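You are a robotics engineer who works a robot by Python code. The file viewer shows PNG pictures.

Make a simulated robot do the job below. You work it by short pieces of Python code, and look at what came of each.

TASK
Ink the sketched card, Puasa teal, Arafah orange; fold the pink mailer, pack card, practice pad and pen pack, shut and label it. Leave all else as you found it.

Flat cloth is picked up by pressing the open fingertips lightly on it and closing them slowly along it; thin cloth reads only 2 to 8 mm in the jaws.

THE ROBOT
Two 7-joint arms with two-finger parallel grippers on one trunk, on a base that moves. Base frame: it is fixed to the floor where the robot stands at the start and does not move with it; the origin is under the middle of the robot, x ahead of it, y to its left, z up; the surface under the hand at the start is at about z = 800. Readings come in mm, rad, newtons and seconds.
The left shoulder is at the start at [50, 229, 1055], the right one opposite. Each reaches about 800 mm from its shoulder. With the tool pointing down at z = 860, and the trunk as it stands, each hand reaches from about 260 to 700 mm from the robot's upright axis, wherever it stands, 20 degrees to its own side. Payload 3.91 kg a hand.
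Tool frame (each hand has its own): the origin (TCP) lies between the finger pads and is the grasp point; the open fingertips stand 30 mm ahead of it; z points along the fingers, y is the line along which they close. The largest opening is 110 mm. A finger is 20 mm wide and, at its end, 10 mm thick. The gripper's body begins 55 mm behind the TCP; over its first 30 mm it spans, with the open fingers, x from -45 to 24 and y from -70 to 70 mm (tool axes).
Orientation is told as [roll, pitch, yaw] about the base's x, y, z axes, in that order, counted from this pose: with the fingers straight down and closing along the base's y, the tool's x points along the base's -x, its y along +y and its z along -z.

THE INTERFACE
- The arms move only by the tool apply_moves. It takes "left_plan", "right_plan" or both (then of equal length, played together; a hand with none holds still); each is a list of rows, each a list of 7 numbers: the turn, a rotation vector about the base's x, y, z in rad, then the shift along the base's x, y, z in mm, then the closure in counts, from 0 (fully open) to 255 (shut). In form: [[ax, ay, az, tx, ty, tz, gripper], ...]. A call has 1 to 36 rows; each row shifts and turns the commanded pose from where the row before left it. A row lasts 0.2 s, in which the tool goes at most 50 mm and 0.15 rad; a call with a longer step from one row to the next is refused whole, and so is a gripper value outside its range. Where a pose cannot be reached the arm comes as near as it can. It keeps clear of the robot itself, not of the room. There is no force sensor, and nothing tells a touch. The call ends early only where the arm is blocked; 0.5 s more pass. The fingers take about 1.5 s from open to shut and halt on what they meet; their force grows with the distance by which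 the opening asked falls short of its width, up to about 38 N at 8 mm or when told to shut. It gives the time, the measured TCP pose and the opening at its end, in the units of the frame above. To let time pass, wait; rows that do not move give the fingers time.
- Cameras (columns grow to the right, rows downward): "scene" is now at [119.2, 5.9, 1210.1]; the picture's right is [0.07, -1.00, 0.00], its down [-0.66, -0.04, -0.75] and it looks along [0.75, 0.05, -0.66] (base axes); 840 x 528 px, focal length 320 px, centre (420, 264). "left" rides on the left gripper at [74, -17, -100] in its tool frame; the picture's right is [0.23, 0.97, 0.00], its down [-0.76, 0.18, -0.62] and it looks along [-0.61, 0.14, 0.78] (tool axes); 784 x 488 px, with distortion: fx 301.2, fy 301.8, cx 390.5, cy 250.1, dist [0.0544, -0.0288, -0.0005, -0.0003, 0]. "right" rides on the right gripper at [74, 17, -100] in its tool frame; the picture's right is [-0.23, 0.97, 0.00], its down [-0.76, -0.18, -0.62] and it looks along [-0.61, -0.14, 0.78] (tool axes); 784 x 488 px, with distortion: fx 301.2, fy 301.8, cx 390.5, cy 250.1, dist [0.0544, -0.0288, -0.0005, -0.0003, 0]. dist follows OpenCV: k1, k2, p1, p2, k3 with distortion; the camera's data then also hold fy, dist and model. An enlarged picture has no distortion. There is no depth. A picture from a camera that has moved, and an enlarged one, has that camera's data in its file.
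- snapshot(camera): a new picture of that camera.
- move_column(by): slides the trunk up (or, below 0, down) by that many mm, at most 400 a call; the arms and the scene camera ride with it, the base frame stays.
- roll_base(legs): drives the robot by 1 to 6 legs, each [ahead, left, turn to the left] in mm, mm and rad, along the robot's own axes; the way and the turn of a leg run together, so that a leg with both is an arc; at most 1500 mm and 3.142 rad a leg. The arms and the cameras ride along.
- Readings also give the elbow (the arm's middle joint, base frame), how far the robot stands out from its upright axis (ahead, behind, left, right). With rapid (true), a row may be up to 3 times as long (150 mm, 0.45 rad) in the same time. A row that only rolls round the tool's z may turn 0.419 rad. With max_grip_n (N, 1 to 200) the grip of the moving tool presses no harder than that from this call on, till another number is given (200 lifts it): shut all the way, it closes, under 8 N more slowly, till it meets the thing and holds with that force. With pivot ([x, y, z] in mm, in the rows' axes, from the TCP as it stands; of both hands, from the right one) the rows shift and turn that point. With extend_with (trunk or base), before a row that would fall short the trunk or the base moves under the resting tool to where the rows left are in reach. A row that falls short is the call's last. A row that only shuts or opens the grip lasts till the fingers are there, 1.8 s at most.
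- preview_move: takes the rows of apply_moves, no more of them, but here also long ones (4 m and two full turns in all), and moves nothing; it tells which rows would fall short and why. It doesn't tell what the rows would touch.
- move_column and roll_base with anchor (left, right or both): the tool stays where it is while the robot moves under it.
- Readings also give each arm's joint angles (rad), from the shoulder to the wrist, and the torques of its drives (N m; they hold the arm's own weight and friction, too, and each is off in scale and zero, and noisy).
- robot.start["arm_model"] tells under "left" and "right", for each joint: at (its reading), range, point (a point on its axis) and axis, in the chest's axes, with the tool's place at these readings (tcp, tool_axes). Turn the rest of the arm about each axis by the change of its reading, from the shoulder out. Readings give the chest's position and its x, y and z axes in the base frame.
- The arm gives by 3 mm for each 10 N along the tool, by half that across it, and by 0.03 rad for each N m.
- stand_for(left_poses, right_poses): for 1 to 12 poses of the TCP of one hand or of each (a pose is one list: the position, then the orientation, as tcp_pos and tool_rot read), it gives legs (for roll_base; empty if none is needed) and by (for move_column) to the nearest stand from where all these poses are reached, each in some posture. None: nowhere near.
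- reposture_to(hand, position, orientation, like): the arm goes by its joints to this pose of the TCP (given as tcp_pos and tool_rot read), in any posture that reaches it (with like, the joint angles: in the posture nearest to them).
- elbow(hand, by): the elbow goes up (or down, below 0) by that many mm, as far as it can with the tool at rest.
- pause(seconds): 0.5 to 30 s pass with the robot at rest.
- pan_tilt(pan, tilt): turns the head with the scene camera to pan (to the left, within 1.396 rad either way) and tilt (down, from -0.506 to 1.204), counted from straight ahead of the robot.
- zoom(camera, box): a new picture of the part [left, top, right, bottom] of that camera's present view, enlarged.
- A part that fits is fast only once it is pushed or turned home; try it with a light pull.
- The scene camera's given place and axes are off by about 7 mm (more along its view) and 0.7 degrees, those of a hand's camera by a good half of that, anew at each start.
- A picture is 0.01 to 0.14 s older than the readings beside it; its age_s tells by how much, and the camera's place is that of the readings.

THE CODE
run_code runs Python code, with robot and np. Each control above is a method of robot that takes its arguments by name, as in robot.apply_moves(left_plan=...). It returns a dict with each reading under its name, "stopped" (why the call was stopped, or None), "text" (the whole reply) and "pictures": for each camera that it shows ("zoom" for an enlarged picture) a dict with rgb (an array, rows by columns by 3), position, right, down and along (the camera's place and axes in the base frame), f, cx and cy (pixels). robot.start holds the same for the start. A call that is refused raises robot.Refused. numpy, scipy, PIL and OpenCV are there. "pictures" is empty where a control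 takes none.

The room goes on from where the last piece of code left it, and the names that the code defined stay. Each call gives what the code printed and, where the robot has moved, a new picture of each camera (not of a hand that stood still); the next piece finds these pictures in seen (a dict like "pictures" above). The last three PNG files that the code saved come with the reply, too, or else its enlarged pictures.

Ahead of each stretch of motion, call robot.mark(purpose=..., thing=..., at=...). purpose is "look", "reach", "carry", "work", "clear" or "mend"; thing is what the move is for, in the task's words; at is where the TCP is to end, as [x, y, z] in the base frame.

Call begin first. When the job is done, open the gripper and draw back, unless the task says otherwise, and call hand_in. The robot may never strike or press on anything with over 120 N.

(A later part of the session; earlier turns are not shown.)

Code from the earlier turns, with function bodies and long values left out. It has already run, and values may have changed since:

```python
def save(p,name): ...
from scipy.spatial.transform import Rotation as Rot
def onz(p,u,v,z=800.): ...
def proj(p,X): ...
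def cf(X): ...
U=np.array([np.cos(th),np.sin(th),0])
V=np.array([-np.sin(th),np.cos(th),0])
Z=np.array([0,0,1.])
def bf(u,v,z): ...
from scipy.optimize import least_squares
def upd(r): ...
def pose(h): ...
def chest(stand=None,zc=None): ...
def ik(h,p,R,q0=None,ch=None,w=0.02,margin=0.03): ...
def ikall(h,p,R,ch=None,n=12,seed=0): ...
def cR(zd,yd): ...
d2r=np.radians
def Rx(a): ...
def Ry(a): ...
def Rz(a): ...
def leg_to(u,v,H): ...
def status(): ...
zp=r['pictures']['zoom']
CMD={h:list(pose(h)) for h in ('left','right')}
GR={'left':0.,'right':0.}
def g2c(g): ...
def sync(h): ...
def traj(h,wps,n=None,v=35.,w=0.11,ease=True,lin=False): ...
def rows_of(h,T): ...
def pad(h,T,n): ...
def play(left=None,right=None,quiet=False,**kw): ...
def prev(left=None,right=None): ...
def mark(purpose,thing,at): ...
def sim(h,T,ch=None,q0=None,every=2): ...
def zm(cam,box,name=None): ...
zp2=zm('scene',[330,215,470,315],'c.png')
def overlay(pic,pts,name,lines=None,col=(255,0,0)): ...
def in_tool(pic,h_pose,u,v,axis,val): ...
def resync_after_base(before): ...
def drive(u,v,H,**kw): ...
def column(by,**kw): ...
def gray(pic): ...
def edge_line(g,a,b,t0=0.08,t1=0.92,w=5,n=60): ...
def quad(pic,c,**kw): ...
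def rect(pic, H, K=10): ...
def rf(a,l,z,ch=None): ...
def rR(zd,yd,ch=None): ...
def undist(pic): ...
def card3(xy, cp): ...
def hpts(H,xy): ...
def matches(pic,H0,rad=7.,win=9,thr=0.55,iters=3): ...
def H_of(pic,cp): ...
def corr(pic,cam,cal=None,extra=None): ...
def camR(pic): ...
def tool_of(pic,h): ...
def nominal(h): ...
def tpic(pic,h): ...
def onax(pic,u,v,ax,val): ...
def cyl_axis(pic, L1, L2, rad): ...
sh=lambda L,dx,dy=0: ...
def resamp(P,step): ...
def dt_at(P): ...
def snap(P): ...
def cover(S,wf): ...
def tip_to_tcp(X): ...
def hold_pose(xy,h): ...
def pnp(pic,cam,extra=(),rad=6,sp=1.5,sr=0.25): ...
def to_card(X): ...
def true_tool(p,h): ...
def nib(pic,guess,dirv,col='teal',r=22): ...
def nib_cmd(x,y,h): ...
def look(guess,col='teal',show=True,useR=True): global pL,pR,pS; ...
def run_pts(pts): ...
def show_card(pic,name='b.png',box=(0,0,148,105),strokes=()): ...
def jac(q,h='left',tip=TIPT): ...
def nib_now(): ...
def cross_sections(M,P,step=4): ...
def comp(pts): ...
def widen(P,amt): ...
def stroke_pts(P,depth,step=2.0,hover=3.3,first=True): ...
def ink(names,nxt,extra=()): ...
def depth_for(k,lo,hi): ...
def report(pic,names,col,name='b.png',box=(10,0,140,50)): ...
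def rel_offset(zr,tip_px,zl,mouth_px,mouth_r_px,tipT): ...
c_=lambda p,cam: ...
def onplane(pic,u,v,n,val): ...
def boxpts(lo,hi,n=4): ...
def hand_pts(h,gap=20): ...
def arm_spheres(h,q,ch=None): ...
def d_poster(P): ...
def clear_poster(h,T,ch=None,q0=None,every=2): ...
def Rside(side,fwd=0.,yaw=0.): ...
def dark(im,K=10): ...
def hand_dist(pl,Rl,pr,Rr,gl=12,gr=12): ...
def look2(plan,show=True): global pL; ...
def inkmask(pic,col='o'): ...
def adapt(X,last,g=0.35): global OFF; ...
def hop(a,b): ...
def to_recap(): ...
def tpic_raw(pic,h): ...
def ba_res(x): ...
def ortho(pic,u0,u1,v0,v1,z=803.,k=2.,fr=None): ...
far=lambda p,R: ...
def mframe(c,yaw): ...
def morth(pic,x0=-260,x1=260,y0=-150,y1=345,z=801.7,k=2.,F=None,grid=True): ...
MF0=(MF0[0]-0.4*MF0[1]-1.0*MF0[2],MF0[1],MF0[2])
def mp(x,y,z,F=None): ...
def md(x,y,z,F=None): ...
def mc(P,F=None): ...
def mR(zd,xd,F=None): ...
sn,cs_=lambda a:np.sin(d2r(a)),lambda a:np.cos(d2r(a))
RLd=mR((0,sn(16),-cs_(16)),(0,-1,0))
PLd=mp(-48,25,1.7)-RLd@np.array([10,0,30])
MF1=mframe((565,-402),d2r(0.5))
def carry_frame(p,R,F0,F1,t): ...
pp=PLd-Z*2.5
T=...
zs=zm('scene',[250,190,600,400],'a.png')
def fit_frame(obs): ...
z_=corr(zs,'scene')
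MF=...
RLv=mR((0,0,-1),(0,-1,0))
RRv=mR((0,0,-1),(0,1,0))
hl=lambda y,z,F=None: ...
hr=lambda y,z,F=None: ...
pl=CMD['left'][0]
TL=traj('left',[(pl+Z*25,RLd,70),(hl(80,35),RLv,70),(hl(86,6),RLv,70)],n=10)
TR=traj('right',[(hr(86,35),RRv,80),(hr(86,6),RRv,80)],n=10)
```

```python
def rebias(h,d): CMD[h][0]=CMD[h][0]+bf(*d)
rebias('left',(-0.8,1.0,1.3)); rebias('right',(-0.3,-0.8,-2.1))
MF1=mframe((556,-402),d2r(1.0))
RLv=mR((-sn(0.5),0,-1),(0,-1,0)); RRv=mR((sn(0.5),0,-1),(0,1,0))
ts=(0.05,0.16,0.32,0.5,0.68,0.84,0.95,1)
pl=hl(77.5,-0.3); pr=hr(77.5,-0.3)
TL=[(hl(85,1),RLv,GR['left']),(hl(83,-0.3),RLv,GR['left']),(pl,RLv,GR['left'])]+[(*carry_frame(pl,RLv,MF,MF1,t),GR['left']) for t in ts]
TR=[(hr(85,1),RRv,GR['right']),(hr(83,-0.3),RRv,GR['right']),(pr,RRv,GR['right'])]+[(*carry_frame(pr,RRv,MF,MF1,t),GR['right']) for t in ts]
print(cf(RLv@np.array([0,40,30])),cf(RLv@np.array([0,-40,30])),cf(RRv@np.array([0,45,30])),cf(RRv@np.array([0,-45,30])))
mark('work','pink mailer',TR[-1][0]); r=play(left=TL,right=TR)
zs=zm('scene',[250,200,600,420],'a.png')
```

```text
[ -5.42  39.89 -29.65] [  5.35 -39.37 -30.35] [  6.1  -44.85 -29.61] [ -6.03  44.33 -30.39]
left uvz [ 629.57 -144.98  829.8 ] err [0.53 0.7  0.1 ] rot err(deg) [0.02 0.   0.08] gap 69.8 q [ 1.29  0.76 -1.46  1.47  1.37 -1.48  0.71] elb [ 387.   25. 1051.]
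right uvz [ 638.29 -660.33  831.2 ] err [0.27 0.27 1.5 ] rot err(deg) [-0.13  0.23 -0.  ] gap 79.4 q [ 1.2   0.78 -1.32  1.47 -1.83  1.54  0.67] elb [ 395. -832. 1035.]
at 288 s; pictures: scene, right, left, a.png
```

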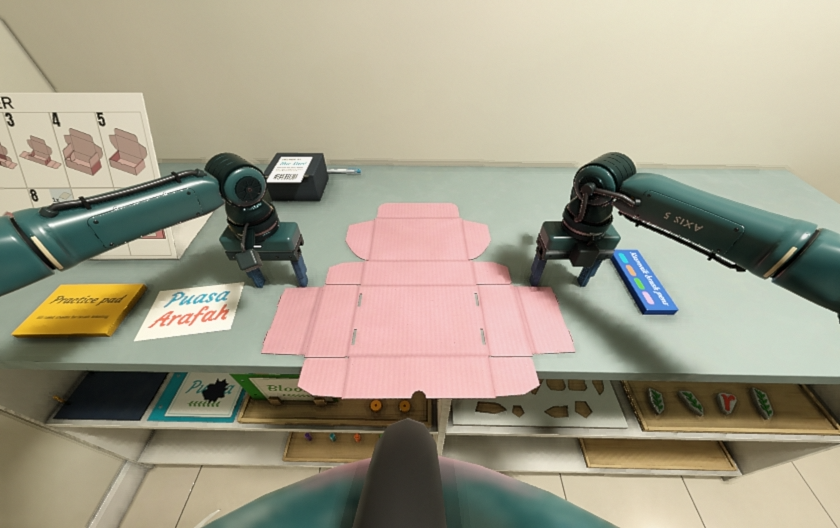

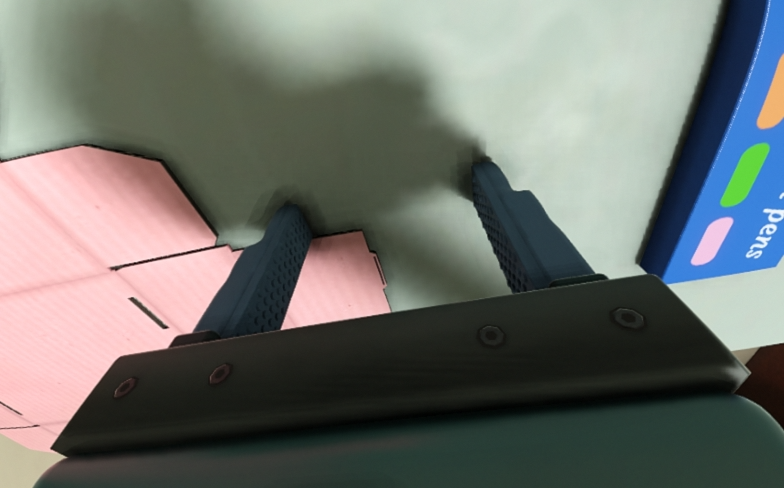

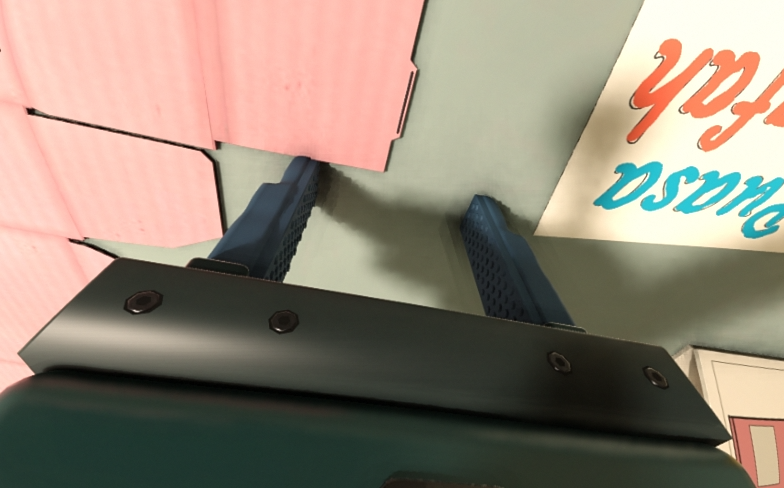

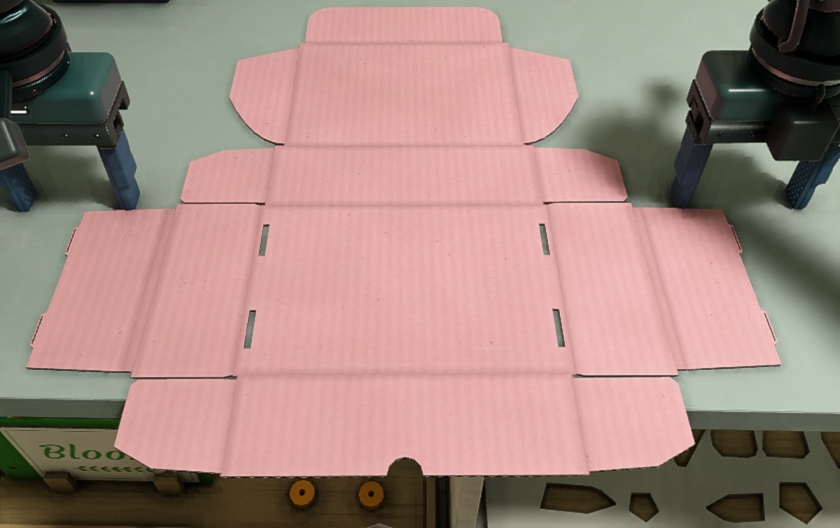

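```python
z_=corr(zs,'scene')
MF=fit_frame([(z_,(26,367),(-246.6,-66,1.7)),(z_,(84,212),(-246.6,66,1.7)),(z_,(780,364),(246.6,-66,1.7)),(z_,(724,210),(246.6,66,1.7)),(z_,(220,475),(-108,-136.8,1.7)),(z_,(590,475),(108,-136.8,1.7))])
# --- model of the mailer
def Hx(axis,pt,a):
    R=Rot.from_rotvec(np.array(axis,float)*d2r(a)).as_matrix(); M=np.eye(4); M[:3,:3]=R; M[:3,3]=np.array(pt)-R@np.array(pt); return M
ANG=dict(front=0,back=0,lid=0,tuck=0,**{k+s:0 for k in ('ef','eb','o','b','i','d') for s in 'LR'})
def panels(A=None,zt=0.85):
    A={**ANG,**(A or {})}; P={}; I=np.eye(4)
    P['floor']=(I,[(-111.2,-72),(111.2,-72),(111.2,72),(-111.2,72)])
    Mf=Hx((-1,0,0),(0,-72,zt),A['front']); Mb=Hx((1,0,0),(0,72,zt),A['back']); Ml=Mb@Hx((1,0,0),(0,136.8,zt),A['lid']); Mt=Ml@Hx((1,0,0),(0,276.8,zt),A['tuck'])
    P['front']=(Mf,[(-108,-72),(108,-72),(108,-136.8),(-108,-136.8)]); P['back']=(Mb,[(-108,72),(108,72),(108,136.8),(-108,136.8)])
    P['lid']=(Ml,[(-100.2,136.8),(100.2,136.8),(100.2,276.8),(-100.2,276.8)])
    P['tuck']=(Mt,[(-95.6,276.8),(95.6,276.8),(95.6,316),(90,330),(76,336.8),(-76,336.8),(-90,330),(-95.6,316)])
    for s,g in (('R',1),('L',-1)):
        ax=(0,-g,0); ear=[(108,74.5),(172,74.5),(175.6,78),(175.6,119),(150,132),(108,134)]
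        P['eb'+s]=(Mb@Hx(ax,(108*g,0,zt),A['eb'+s]),[(x*g,y) for x,y in ear]); P['ef'+s]=(Mf@Hx(ax,(108*g,0,zt),A['ef'+s]),[(x*g,-y) for x,y in ear])
        Mo=Hx(ax,(111.2*g,0,zt),A['o'+s]); Mg=Mo@Hx(ax,(176.8*g,0,zt),A['b'+s]); Mi=Mg@Hx(ax,(183.2*g,0,zt),A['i'+s])
        P['o'+s]=(Mo,[(111.2*g,-73.2),(176.8*g,-73.2),(176.8*g,73.2),(111.2*g,73.2)]); P['b'+s]=(Mg,[(176.8*g,-69.3),(183.2*g,-69.3),(183.2*g,69.3),(176.8*g,69.3)])
        P['i'+s]=(Mi,[(x*g,y) for x,y in [(183.2,-69),(246.6,-66),(246.6,-51),(249.4,-49),(249.4,-27),(246.6,-25),(246.6,25),(249.4,27),(249.4,49),(246.6,51),(246.6,66),(183.2,69)]])
        P['d'+s]=(Ml@Hx(ax,(100.2*g,0,zt),A['d'+s]),[(x*g,y) for x,y in [(100.2,139),(112,143),(125,152),(140,170),(156.2,197),(156.2,251),(100.2,269)]])
    return P
def ppt(name,x,y,A=None,z=0.85): return (panels(A)[name][0]@np.array([x,y,z,1]))[:3]
def wire(A=None,F=None,only=None):
    out=[]
    for k,(M,poly) in panels(A).items():
        if only and k not in only: continue
        Q=np.array([M@np.array([x,y,0.85,1]) for x,y in poly+poly[:1]])[:,:3]; out.append([mp(*q,F) for q in Q])
    return out
overlay(z_,[],'b.png',wire(),col=(0,0,255))
RLh=mR((0,0,-1),(0,-1,0)); PLh=mp(-45,40,31.7)
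RRe=mR((-sn(2.3),0,-1),(0,1,0)); GE=44.
def pad_pose(x,y,z,R,g=GE,side=1): return mp(x,y,z)-R@np.array([0,side*g/2,30])
print(md(1,0,0)@RRe[:,1])
TL=traj('left',[(CMD['left'][0]+Z*14+md(3,4,0),RLh,70),(PLh+Z*25+md(-30,5,0),RLh,70),(PLh+Z*3,RLh,70)],n=10)+[(PLh-Z*2,RLh,GR['left']),(PLh-Z*4,RLh,GR['left'])]
TR=traj('right',[(CMD['right'][0]+Z*12+md(-3,4,0),RRe,70),(pad_pose(184,98,12,RRe),RRe,GE),(pad_pose(180.5,98,1.5,RRe),RRe,GE)],n=10)
mark('reach','pink mailer',TR[-1][0]); r=play(left=TL,right=TR)
za=zm('right',[290,110,490,250],'a.png')
```

```text
centre [ 557.3  -400.94] yaw 1.02 res [-0.9 -0.1 -0.1 -1.   2.2  0.3 -0.7 -0.5  0.7  0.9 -1.3 -0.7]
0.9991956910251354
left uvz [ 597.17 -354.43  832.7 ] err [0.67 0.8  5.  ] rot err(deg) [-0.06 -0.06  0.18] gap 69.8 q [ 1.3   0.31 -1.5   1.46  1.32 -1.53  1.14] elb [ 451.  -91. 1037.]
right uvz [ 657.85 -557.42  832.8 ] err [-0.27  1.47  0.44] rot err(deg) [ 0.16  0.12 -0.02] gap 43.8 q [ 1.23  0.53 -1.33  1.34 -1.84  1.54  0.79] elb [ 434. -765. 1030.]
at 291 s; pictures: scene, right, left, b.png, a.png
```

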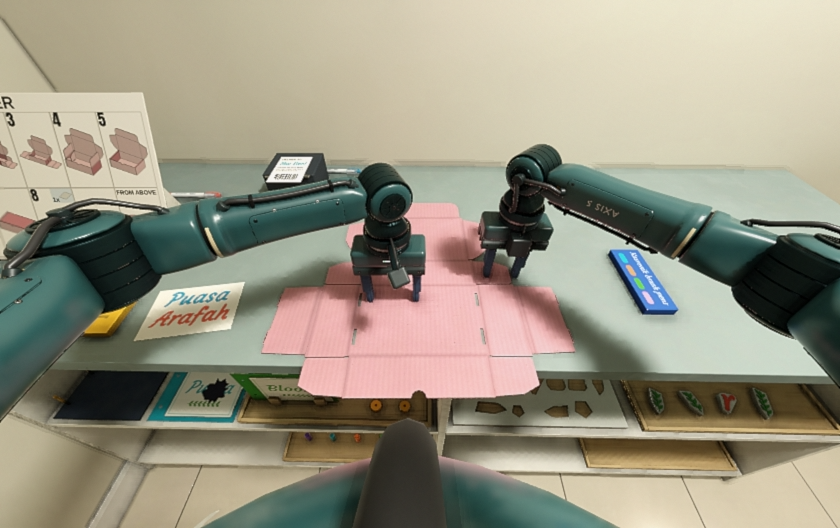

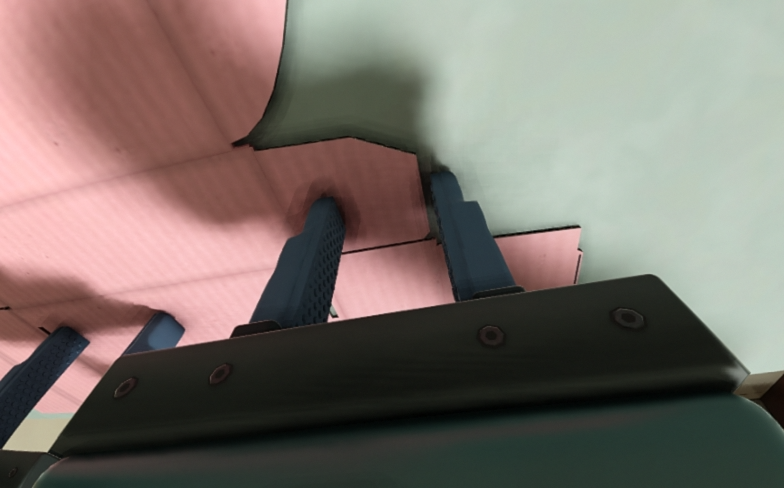

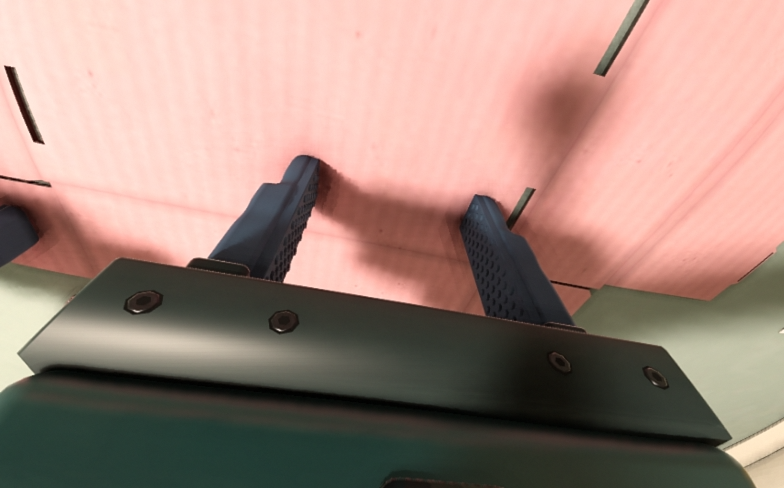

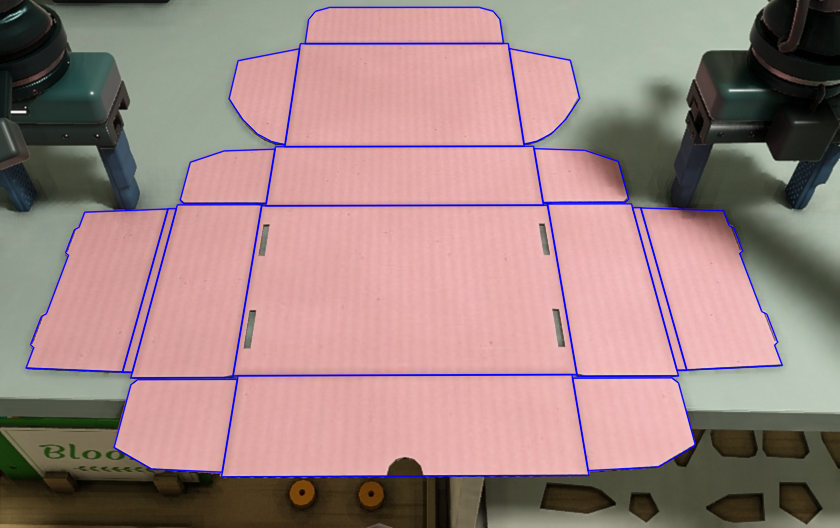

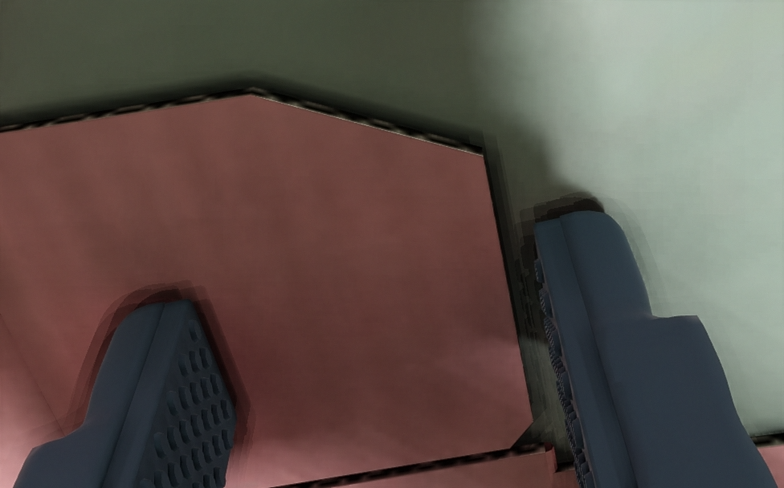

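```python
tr=tpic(za,'right')
print(onax(tr,483,155,2,30.2),onax(tr,531,420,2,30.2),'fingers',onax(tr,189,299,2,30),onax(tr,536,224,2,30))
zc_=corr(za,'right'); print(mc(onz(zc_,483,155,801.7)),mc(onz(zc_,531,420,801.7)))
p,R=pose('right'); print('pad by reading',mc(p+R@np.array([0,GE/2,30])),'by cam',mc(tool_of(za,'right')[0]+R@np.array([0,GE/2,30])))
print('thickness',onax(tr,250,94,2,30.2),[onax(tr,250,88,2,30.2+t) for t in (1.5,2,2.5)])
```

```text
[20.54 18.17 30.2 ] [-19.22  17.96  30.2 ] fingers [ 10.34 -22.95  30.  ] [10.39 23.07 30.  ]
[175.99 119.9    1.7 ] [175.78  80.44   1.7 ]
pad by reading [178.93  97.69   1.88] by cam [179.66  98.91   0.67]
thickness [33.86 -6.91 30.2 ] [array([34.09, -7.01, 31.7 ]), array([33.95, -7.11, 32.2 ]), array([33.81, -7.21, 32.7 ])]
at 291 s; pictures: none, as the robot has not moved
```

```python
g=GR['right']; Rr=65.1; cx=108.9
T=[(pad_pose(178.5,98,-0.8,RRe),RRe,g),(pad_pose(175.5,98,-0.8,RRe),RRe,g),(pad_pose(cx+Rr,98,-0.8,RRe),RRe,g)]
T+=[(pad_pose(cx+Rr*cs_(a),98,Rr*sn(a)-0.3,RRe),RRe,g) for a in (2,5,10,16,23,31,39,47,55)]
mark('work','pink mailer',T[-1][0]); r=play(right=T)
za=zm('right',[250,60,530,300],'a.png'); zs=zm('scene',[420,190,580,320],'b.png')
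```

```text
right uvz [ 658.14 -524.22  885.9 ] err [0.62 0.41 2.02] rot err(deg) [ 0.11  0.   -0.02] gap 43.8 q [ 1.32  0.46 -1.3   1.35 -1.8   1.64  0.86] elb [ 453. -750. 1048.]
at 294 s; pictures: scene, right, a.png, b.png
```

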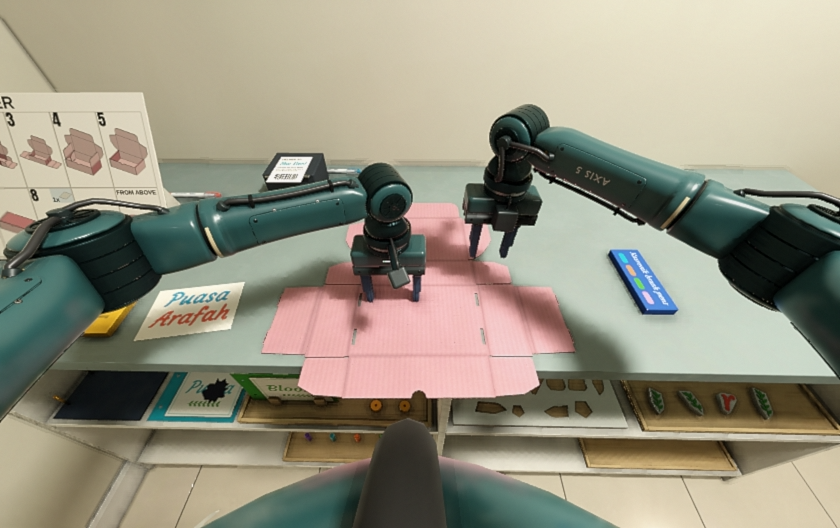

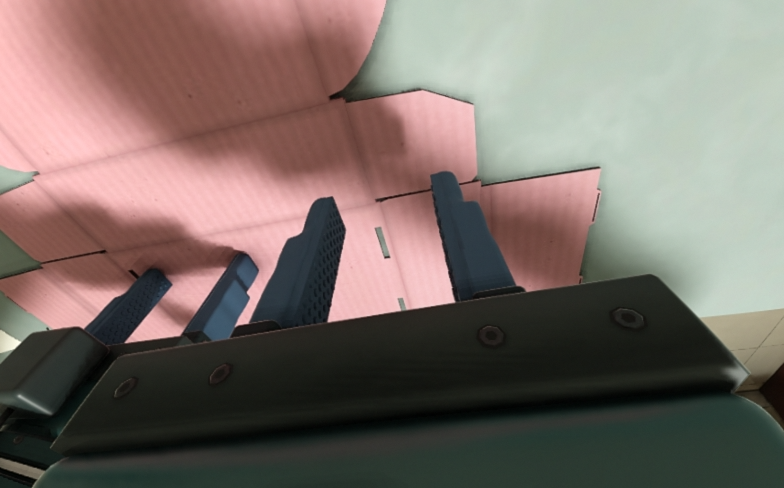

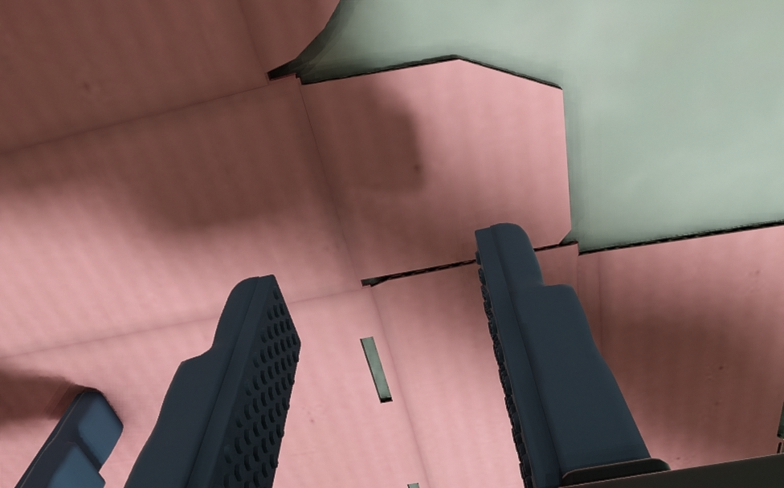

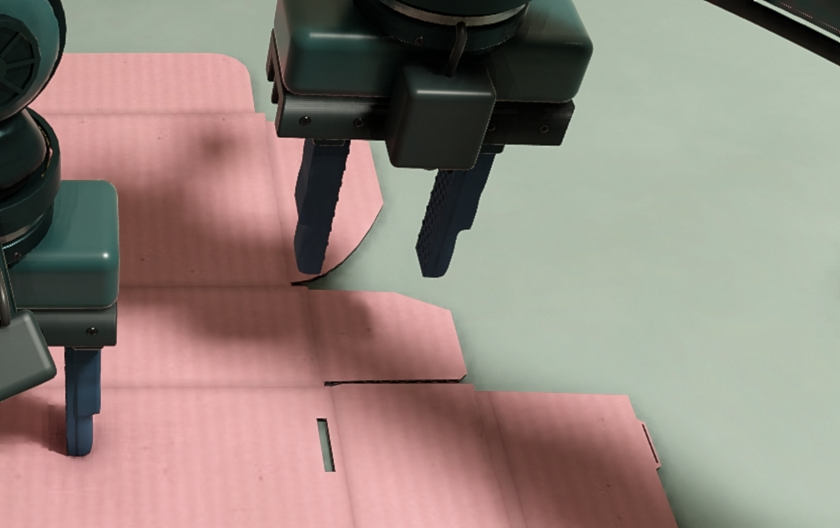

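```python
status()
import inspect
for cam in ['scene','left','right']:
    r=robot.snapshot(camera=cam)
    p=r['pictures'][cam]
    globals()['S_'+cam]=p
    from PIL import Image
    Image.fromarray(p['rgb']).save(f'/tmp/s_{cam}.png')
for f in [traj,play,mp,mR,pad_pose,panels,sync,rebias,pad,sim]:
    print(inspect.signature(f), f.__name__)
print(MF, ANG)
```

```text
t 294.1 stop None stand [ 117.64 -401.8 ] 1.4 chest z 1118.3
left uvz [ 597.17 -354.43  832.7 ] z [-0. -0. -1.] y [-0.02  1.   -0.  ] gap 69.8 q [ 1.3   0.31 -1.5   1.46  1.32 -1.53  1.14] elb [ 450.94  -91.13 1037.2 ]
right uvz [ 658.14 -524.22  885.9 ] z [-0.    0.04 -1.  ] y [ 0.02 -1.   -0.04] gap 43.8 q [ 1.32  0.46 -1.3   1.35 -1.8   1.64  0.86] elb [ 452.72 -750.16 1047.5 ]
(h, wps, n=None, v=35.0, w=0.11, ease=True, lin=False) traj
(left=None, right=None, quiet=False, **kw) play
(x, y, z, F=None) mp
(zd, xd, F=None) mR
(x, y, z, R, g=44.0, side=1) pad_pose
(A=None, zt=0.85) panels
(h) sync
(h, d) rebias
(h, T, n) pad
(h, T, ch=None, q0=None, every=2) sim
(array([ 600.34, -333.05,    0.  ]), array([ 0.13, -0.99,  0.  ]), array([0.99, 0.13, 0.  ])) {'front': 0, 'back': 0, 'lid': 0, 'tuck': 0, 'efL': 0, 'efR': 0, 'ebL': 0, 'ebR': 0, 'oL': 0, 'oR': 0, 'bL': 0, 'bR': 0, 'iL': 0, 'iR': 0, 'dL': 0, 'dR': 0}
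at 294 s; pictures: s_scene.png, s_left.png, s_right.png
```

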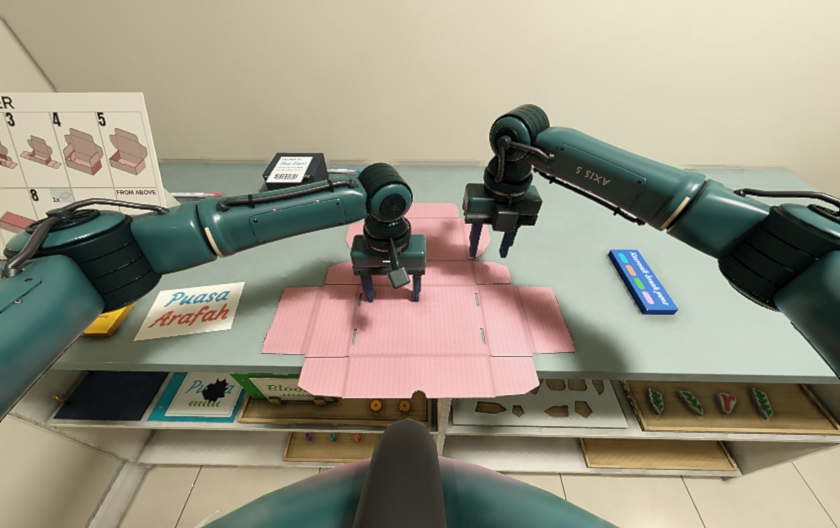

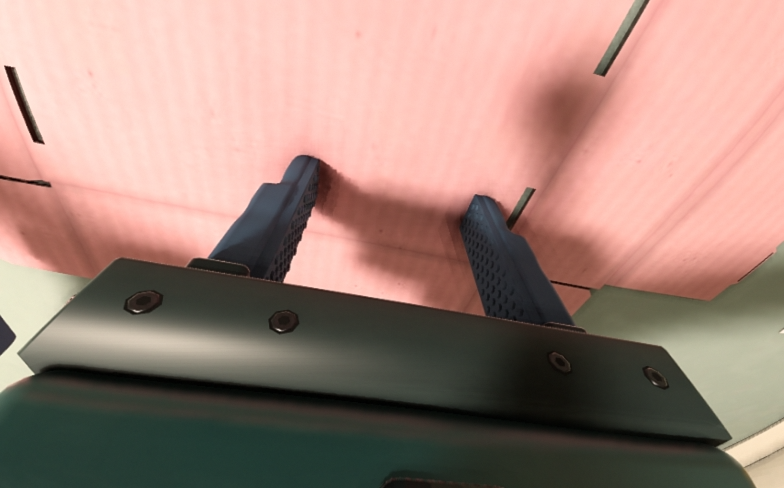

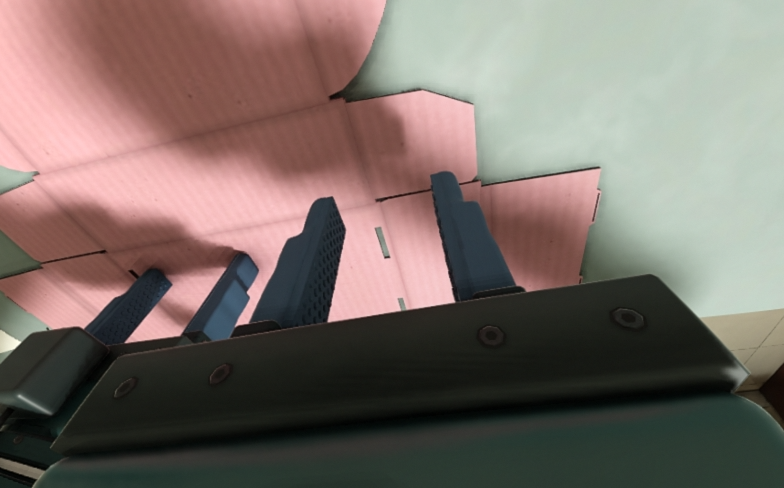

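```python
import inspect, dis
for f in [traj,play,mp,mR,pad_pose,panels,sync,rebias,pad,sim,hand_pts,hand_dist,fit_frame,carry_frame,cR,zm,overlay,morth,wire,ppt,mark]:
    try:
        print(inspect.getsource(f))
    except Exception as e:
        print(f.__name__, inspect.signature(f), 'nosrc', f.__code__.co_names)
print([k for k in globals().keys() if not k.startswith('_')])
```

```text
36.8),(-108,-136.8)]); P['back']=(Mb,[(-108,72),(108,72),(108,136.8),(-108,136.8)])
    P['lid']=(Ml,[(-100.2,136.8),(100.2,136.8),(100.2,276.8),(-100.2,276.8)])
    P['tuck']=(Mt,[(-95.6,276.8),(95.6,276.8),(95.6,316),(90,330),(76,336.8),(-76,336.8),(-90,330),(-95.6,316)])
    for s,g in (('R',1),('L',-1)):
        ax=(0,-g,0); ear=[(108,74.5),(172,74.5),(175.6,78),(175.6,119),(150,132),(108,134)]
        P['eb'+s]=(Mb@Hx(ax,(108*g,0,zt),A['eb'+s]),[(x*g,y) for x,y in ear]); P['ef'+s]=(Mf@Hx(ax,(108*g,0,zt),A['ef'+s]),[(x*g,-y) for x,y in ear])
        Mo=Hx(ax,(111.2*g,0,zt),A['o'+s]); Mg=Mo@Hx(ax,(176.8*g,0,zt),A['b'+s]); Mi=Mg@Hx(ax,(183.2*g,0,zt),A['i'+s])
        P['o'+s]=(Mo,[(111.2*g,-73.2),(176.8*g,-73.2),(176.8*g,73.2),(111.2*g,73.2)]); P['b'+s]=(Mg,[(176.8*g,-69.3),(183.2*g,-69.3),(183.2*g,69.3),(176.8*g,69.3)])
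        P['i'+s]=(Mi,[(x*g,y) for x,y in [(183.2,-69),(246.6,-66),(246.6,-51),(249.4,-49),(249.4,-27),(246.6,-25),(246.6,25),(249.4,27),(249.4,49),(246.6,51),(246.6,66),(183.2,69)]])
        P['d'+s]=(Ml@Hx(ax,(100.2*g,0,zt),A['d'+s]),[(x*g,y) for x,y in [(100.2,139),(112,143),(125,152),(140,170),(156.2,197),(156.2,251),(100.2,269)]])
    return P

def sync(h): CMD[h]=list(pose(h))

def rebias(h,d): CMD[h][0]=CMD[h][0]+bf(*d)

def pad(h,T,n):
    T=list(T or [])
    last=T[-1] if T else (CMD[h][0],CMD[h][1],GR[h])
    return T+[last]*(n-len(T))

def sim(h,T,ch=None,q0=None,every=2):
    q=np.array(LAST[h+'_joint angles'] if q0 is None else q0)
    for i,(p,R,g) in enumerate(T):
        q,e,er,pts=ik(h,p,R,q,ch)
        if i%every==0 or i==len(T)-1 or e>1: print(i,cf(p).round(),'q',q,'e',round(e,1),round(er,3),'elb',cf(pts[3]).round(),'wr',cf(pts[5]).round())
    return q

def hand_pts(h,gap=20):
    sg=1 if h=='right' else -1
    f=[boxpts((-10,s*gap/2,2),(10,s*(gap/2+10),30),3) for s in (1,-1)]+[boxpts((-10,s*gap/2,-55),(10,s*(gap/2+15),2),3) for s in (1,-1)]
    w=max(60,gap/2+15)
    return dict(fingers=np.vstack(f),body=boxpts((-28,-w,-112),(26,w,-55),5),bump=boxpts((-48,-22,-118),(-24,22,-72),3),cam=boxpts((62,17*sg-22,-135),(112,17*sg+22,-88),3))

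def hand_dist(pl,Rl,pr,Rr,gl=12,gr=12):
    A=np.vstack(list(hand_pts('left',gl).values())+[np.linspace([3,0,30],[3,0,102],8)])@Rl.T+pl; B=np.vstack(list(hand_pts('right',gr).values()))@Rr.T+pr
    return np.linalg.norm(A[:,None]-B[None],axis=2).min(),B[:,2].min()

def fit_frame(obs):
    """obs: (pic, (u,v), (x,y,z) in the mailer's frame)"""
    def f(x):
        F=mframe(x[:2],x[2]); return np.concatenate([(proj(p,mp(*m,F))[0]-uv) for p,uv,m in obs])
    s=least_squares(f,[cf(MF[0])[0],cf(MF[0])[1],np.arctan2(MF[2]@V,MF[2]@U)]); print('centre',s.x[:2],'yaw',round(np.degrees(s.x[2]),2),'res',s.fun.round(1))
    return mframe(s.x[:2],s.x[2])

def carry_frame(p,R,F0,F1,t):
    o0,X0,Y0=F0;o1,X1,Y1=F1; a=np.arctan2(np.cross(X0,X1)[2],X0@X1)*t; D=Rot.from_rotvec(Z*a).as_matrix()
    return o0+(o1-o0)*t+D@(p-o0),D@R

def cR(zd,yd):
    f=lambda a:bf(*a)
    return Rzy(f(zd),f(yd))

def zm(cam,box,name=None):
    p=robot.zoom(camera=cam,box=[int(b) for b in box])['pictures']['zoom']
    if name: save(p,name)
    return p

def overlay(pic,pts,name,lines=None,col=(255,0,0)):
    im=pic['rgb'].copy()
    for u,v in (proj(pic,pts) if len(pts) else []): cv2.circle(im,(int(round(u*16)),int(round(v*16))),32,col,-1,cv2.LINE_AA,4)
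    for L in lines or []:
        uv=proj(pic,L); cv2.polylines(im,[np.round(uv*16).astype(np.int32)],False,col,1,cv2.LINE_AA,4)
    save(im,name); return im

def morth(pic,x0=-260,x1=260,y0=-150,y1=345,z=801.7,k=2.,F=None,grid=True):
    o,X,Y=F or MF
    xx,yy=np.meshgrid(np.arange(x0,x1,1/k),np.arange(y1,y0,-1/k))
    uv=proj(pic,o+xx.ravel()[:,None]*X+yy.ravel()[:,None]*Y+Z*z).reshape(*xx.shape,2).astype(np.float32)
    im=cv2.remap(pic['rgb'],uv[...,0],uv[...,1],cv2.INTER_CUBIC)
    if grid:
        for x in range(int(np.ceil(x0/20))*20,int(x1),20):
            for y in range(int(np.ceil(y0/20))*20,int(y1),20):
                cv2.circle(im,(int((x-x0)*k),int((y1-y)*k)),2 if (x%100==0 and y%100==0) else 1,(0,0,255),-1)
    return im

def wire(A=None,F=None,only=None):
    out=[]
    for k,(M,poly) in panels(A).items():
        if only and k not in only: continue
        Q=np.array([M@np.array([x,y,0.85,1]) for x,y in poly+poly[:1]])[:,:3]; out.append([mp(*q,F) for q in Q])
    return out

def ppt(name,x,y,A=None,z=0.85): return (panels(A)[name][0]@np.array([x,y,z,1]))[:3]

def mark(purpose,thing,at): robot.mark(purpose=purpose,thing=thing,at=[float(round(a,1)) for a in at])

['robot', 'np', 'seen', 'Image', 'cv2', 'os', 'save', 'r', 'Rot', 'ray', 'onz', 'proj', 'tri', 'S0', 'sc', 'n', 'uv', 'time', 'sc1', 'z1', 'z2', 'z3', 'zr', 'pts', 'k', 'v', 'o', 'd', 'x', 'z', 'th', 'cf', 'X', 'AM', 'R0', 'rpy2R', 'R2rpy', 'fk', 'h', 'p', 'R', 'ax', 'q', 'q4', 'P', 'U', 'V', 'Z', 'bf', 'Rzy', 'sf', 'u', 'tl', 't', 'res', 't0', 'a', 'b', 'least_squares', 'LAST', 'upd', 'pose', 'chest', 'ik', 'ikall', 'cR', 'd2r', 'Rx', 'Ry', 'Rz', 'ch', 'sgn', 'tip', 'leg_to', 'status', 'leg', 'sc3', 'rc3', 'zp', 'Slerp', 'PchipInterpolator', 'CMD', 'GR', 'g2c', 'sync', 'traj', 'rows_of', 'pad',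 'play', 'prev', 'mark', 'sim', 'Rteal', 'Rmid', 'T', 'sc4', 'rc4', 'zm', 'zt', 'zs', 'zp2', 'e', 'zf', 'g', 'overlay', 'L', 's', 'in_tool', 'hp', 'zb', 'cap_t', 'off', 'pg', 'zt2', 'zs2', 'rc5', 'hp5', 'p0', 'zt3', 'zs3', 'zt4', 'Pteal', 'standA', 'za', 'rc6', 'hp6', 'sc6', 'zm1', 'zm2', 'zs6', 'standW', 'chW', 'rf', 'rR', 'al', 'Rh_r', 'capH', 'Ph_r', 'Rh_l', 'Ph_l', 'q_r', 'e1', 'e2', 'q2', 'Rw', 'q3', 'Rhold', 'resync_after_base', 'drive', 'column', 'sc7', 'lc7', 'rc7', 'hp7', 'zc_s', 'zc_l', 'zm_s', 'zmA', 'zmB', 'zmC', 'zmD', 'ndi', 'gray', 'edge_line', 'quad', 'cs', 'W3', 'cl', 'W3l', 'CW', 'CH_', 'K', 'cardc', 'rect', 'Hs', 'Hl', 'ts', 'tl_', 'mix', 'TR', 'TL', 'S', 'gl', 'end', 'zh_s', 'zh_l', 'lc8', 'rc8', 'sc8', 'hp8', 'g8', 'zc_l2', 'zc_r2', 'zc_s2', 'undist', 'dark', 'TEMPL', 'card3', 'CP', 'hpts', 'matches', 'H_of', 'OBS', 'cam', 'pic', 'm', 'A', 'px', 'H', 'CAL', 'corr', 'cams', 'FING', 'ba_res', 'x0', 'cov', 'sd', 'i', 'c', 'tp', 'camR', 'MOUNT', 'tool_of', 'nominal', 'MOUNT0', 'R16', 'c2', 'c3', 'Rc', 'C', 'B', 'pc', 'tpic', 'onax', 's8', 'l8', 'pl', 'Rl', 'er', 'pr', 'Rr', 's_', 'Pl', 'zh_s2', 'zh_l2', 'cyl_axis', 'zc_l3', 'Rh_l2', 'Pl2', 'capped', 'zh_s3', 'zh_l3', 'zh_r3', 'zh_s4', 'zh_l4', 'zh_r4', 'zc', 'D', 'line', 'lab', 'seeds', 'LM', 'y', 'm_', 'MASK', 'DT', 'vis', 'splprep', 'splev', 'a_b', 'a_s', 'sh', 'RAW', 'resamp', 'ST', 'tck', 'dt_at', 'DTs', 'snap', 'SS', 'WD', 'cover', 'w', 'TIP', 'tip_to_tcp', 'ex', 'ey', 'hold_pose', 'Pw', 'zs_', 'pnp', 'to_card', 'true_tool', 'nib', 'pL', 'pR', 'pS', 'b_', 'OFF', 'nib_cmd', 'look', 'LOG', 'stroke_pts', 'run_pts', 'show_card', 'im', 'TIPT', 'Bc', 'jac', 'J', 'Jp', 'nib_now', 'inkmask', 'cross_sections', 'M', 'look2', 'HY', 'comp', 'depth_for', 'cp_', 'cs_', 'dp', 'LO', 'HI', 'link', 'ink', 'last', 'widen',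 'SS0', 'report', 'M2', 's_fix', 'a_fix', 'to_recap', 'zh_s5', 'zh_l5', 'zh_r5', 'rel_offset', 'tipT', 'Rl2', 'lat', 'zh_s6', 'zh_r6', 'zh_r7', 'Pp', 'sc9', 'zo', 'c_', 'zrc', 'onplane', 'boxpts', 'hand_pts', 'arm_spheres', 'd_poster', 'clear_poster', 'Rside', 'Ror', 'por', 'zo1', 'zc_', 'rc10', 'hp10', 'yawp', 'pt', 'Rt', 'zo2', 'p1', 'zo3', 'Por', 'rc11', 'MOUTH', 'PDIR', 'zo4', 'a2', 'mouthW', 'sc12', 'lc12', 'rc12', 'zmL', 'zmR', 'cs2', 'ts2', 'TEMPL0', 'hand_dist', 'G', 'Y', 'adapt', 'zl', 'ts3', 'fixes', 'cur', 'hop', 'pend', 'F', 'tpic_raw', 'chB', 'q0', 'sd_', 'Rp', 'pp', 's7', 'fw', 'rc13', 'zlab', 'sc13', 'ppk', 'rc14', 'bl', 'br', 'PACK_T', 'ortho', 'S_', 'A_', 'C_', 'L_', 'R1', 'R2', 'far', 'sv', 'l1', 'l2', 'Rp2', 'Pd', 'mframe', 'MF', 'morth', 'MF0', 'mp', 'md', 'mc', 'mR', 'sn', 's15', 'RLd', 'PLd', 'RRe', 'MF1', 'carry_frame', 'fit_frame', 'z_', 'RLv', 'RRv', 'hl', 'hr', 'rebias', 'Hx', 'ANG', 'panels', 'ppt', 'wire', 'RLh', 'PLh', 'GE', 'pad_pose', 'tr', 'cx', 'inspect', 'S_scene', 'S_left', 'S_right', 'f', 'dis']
at 294 s; pictures: none, as the robot has not moved
```

```python
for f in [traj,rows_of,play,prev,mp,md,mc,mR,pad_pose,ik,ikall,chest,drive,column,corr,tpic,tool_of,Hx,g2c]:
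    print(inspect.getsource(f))
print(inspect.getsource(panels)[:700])
save(zp2,'zp2'); save(zp,'zp')
```

```text
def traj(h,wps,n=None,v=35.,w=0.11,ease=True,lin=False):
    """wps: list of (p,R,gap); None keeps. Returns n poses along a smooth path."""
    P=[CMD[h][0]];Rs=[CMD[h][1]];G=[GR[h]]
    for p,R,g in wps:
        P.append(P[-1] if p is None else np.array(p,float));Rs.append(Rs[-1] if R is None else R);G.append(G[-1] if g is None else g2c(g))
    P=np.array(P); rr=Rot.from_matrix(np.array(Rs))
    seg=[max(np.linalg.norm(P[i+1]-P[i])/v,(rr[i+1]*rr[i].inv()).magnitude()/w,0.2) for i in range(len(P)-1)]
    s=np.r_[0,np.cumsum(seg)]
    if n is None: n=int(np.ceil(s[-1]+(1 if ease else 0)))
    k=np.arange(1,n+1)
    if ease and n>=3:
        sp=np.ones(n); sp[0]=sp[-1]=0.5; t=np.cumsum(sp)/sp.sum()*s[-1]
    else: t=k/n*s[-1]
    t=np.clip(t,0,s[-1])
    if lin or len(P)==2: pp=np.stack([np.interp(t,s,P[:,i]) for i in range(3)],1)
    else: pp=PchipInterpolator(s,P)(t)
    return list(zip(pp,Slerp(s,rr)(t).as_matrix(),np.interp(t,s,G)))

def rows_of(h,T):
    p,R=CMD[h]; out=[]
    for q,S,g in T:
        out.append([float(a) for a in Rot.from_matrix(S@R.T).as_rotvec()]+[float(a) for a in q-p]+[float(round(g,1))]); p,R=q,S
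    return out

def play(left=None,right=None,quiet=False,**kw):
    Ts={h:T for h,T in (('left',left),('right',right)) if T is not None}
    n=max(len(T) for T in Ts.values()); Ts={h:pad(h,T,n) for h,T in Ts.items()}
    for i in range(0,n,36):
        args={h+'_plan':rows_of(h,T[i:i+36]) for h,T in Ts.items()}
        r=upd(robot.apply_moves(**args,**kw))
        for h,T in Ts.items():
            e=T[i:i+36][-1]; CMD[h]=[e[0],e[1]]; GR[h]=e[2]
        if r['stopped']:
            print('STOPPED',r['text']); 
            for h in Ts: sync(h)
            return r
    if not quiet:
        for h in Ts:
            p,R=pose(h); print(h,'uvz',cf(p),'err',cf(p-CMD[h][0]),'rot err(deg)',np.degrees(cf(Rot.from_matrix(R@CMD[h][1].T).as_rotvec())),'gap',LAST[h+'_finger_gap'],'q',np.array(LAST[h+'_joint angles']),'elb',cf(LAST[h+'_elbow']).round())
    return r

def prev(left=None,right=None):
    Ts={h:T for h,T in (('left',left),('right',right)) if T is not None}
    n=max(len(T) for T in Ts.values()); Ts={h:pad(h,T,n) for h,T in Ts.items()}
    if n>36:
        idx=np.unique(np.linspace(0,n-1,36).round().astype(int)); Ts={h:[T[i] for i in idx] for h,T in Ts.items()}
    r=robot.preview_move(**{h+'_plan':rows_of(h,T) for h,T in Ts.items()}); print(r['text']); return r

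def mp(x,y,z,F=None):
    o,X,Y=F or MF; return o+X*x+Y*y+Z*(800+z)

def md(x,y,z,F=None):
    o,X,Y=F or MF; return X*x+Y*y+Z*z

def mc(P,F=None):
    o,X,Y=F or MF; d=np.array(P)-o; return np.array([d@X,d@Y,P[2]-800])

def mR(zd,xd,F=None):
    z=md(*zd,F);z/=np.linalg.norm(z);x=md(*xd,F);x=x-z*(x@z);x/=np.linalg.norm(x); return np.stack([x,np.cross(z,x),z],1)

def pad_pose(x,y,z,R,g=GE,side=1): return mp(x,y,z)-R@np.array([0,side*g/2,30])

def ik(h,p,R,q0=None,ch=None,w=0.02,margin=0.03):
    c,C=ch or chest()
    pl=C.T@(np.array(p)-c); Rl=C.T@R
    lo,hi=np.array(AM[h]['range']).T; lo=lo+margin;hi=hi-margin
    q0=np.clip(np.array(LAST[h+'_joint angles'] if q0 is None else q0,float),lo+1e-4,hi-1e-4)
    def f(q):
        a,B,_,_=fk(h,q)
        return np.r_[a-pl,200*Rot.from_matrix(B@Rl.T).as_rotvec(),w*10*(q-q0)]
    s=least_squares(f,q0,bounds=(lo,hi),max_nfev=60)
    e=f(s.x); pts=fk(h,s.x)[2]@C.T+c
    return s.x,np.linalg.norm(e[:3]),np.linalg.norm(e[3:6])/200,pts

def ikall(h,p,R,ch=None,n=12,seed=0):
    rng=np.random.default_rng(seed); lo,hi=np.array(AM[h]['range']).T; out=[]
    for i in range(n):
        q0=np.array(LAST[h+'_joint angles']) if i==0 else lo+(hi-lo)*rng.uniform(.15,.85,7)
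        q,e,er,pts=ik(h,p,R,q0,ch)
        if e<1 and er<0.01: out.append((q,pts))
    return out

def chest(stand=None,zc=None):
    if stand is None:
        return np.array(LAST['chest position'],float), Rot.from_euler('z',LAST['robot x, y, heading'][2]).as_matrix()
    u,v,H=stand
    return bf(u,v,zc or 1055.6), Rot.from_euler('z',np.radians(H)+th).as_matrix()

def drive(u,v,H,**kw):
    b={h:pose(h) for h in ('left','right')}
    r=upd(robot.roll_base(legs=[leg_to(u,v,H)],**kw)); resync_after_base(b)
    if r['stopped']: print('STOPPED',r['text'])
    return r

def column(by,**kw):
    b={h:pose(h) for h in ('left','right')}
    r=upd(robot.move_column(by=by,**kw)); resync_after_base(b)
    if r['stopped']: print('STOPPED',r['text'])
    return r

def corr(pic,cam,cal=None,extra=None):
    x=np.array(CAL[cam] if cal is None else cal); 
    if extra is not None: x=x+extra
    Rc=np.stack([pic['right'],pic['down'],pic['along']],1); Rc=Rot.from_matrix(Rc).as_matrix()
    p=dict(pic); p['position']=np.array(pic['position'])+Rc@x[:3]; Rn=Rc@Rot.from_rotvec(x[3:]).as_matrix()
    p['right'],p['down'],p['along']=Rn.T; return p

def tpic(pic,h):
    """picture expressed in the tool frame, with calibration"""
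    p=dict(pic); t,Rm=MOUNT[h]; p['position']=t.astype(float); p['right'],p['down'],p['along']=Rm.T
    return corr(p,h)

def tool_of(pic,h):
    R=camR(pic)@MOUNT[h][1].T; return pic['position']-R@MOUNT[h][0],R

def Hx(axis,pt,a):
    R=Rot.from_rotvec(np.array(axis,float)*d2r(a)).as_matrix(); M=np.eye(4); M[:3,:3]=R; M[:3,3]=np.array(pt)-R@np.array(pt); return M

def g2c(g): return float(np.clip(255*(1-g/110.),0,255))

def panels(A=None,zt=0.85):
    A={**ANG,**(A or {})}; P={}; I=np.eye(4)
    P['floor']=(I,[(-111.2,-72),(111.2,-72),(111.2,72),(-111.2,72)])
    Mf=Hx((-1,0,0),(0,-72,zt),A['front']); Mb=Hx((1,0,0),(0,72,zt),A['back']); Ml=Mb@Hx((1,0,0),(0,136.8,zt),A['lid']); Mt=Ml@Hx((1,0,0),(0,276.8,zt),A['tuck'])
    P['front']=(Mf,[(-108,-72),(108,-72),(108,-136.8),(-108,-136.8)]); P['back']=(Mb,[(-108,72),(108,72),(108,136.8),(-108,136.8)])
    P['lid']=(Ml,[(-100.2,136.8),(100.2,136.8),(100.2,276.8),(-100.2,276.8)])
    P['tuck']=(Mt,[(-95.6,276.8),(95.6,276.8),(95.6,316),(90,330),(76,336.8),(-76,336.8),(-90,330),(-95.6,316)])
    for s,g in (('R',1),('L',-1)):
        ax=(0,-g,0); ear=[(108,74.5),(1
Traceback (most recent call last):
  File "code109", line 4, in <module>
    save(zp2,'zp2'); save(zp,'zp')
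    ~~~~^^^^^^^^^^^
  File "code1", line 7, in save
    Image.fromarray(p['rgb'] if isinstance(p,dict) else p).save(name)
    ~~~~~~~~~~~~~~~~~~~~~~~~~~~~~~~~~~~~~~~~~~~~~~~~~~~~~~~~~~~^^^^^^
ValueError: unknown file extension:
at 294 s; pictures: none, as the robot has not moved
```

```python
save(zp2,'zp2.png'); save(zp,'zp.png')
z=zm('right',(330,60,620,240),'zr.png')
```

```text
at 294 s; pictures: zp2.png, zp.png, zr.png
```

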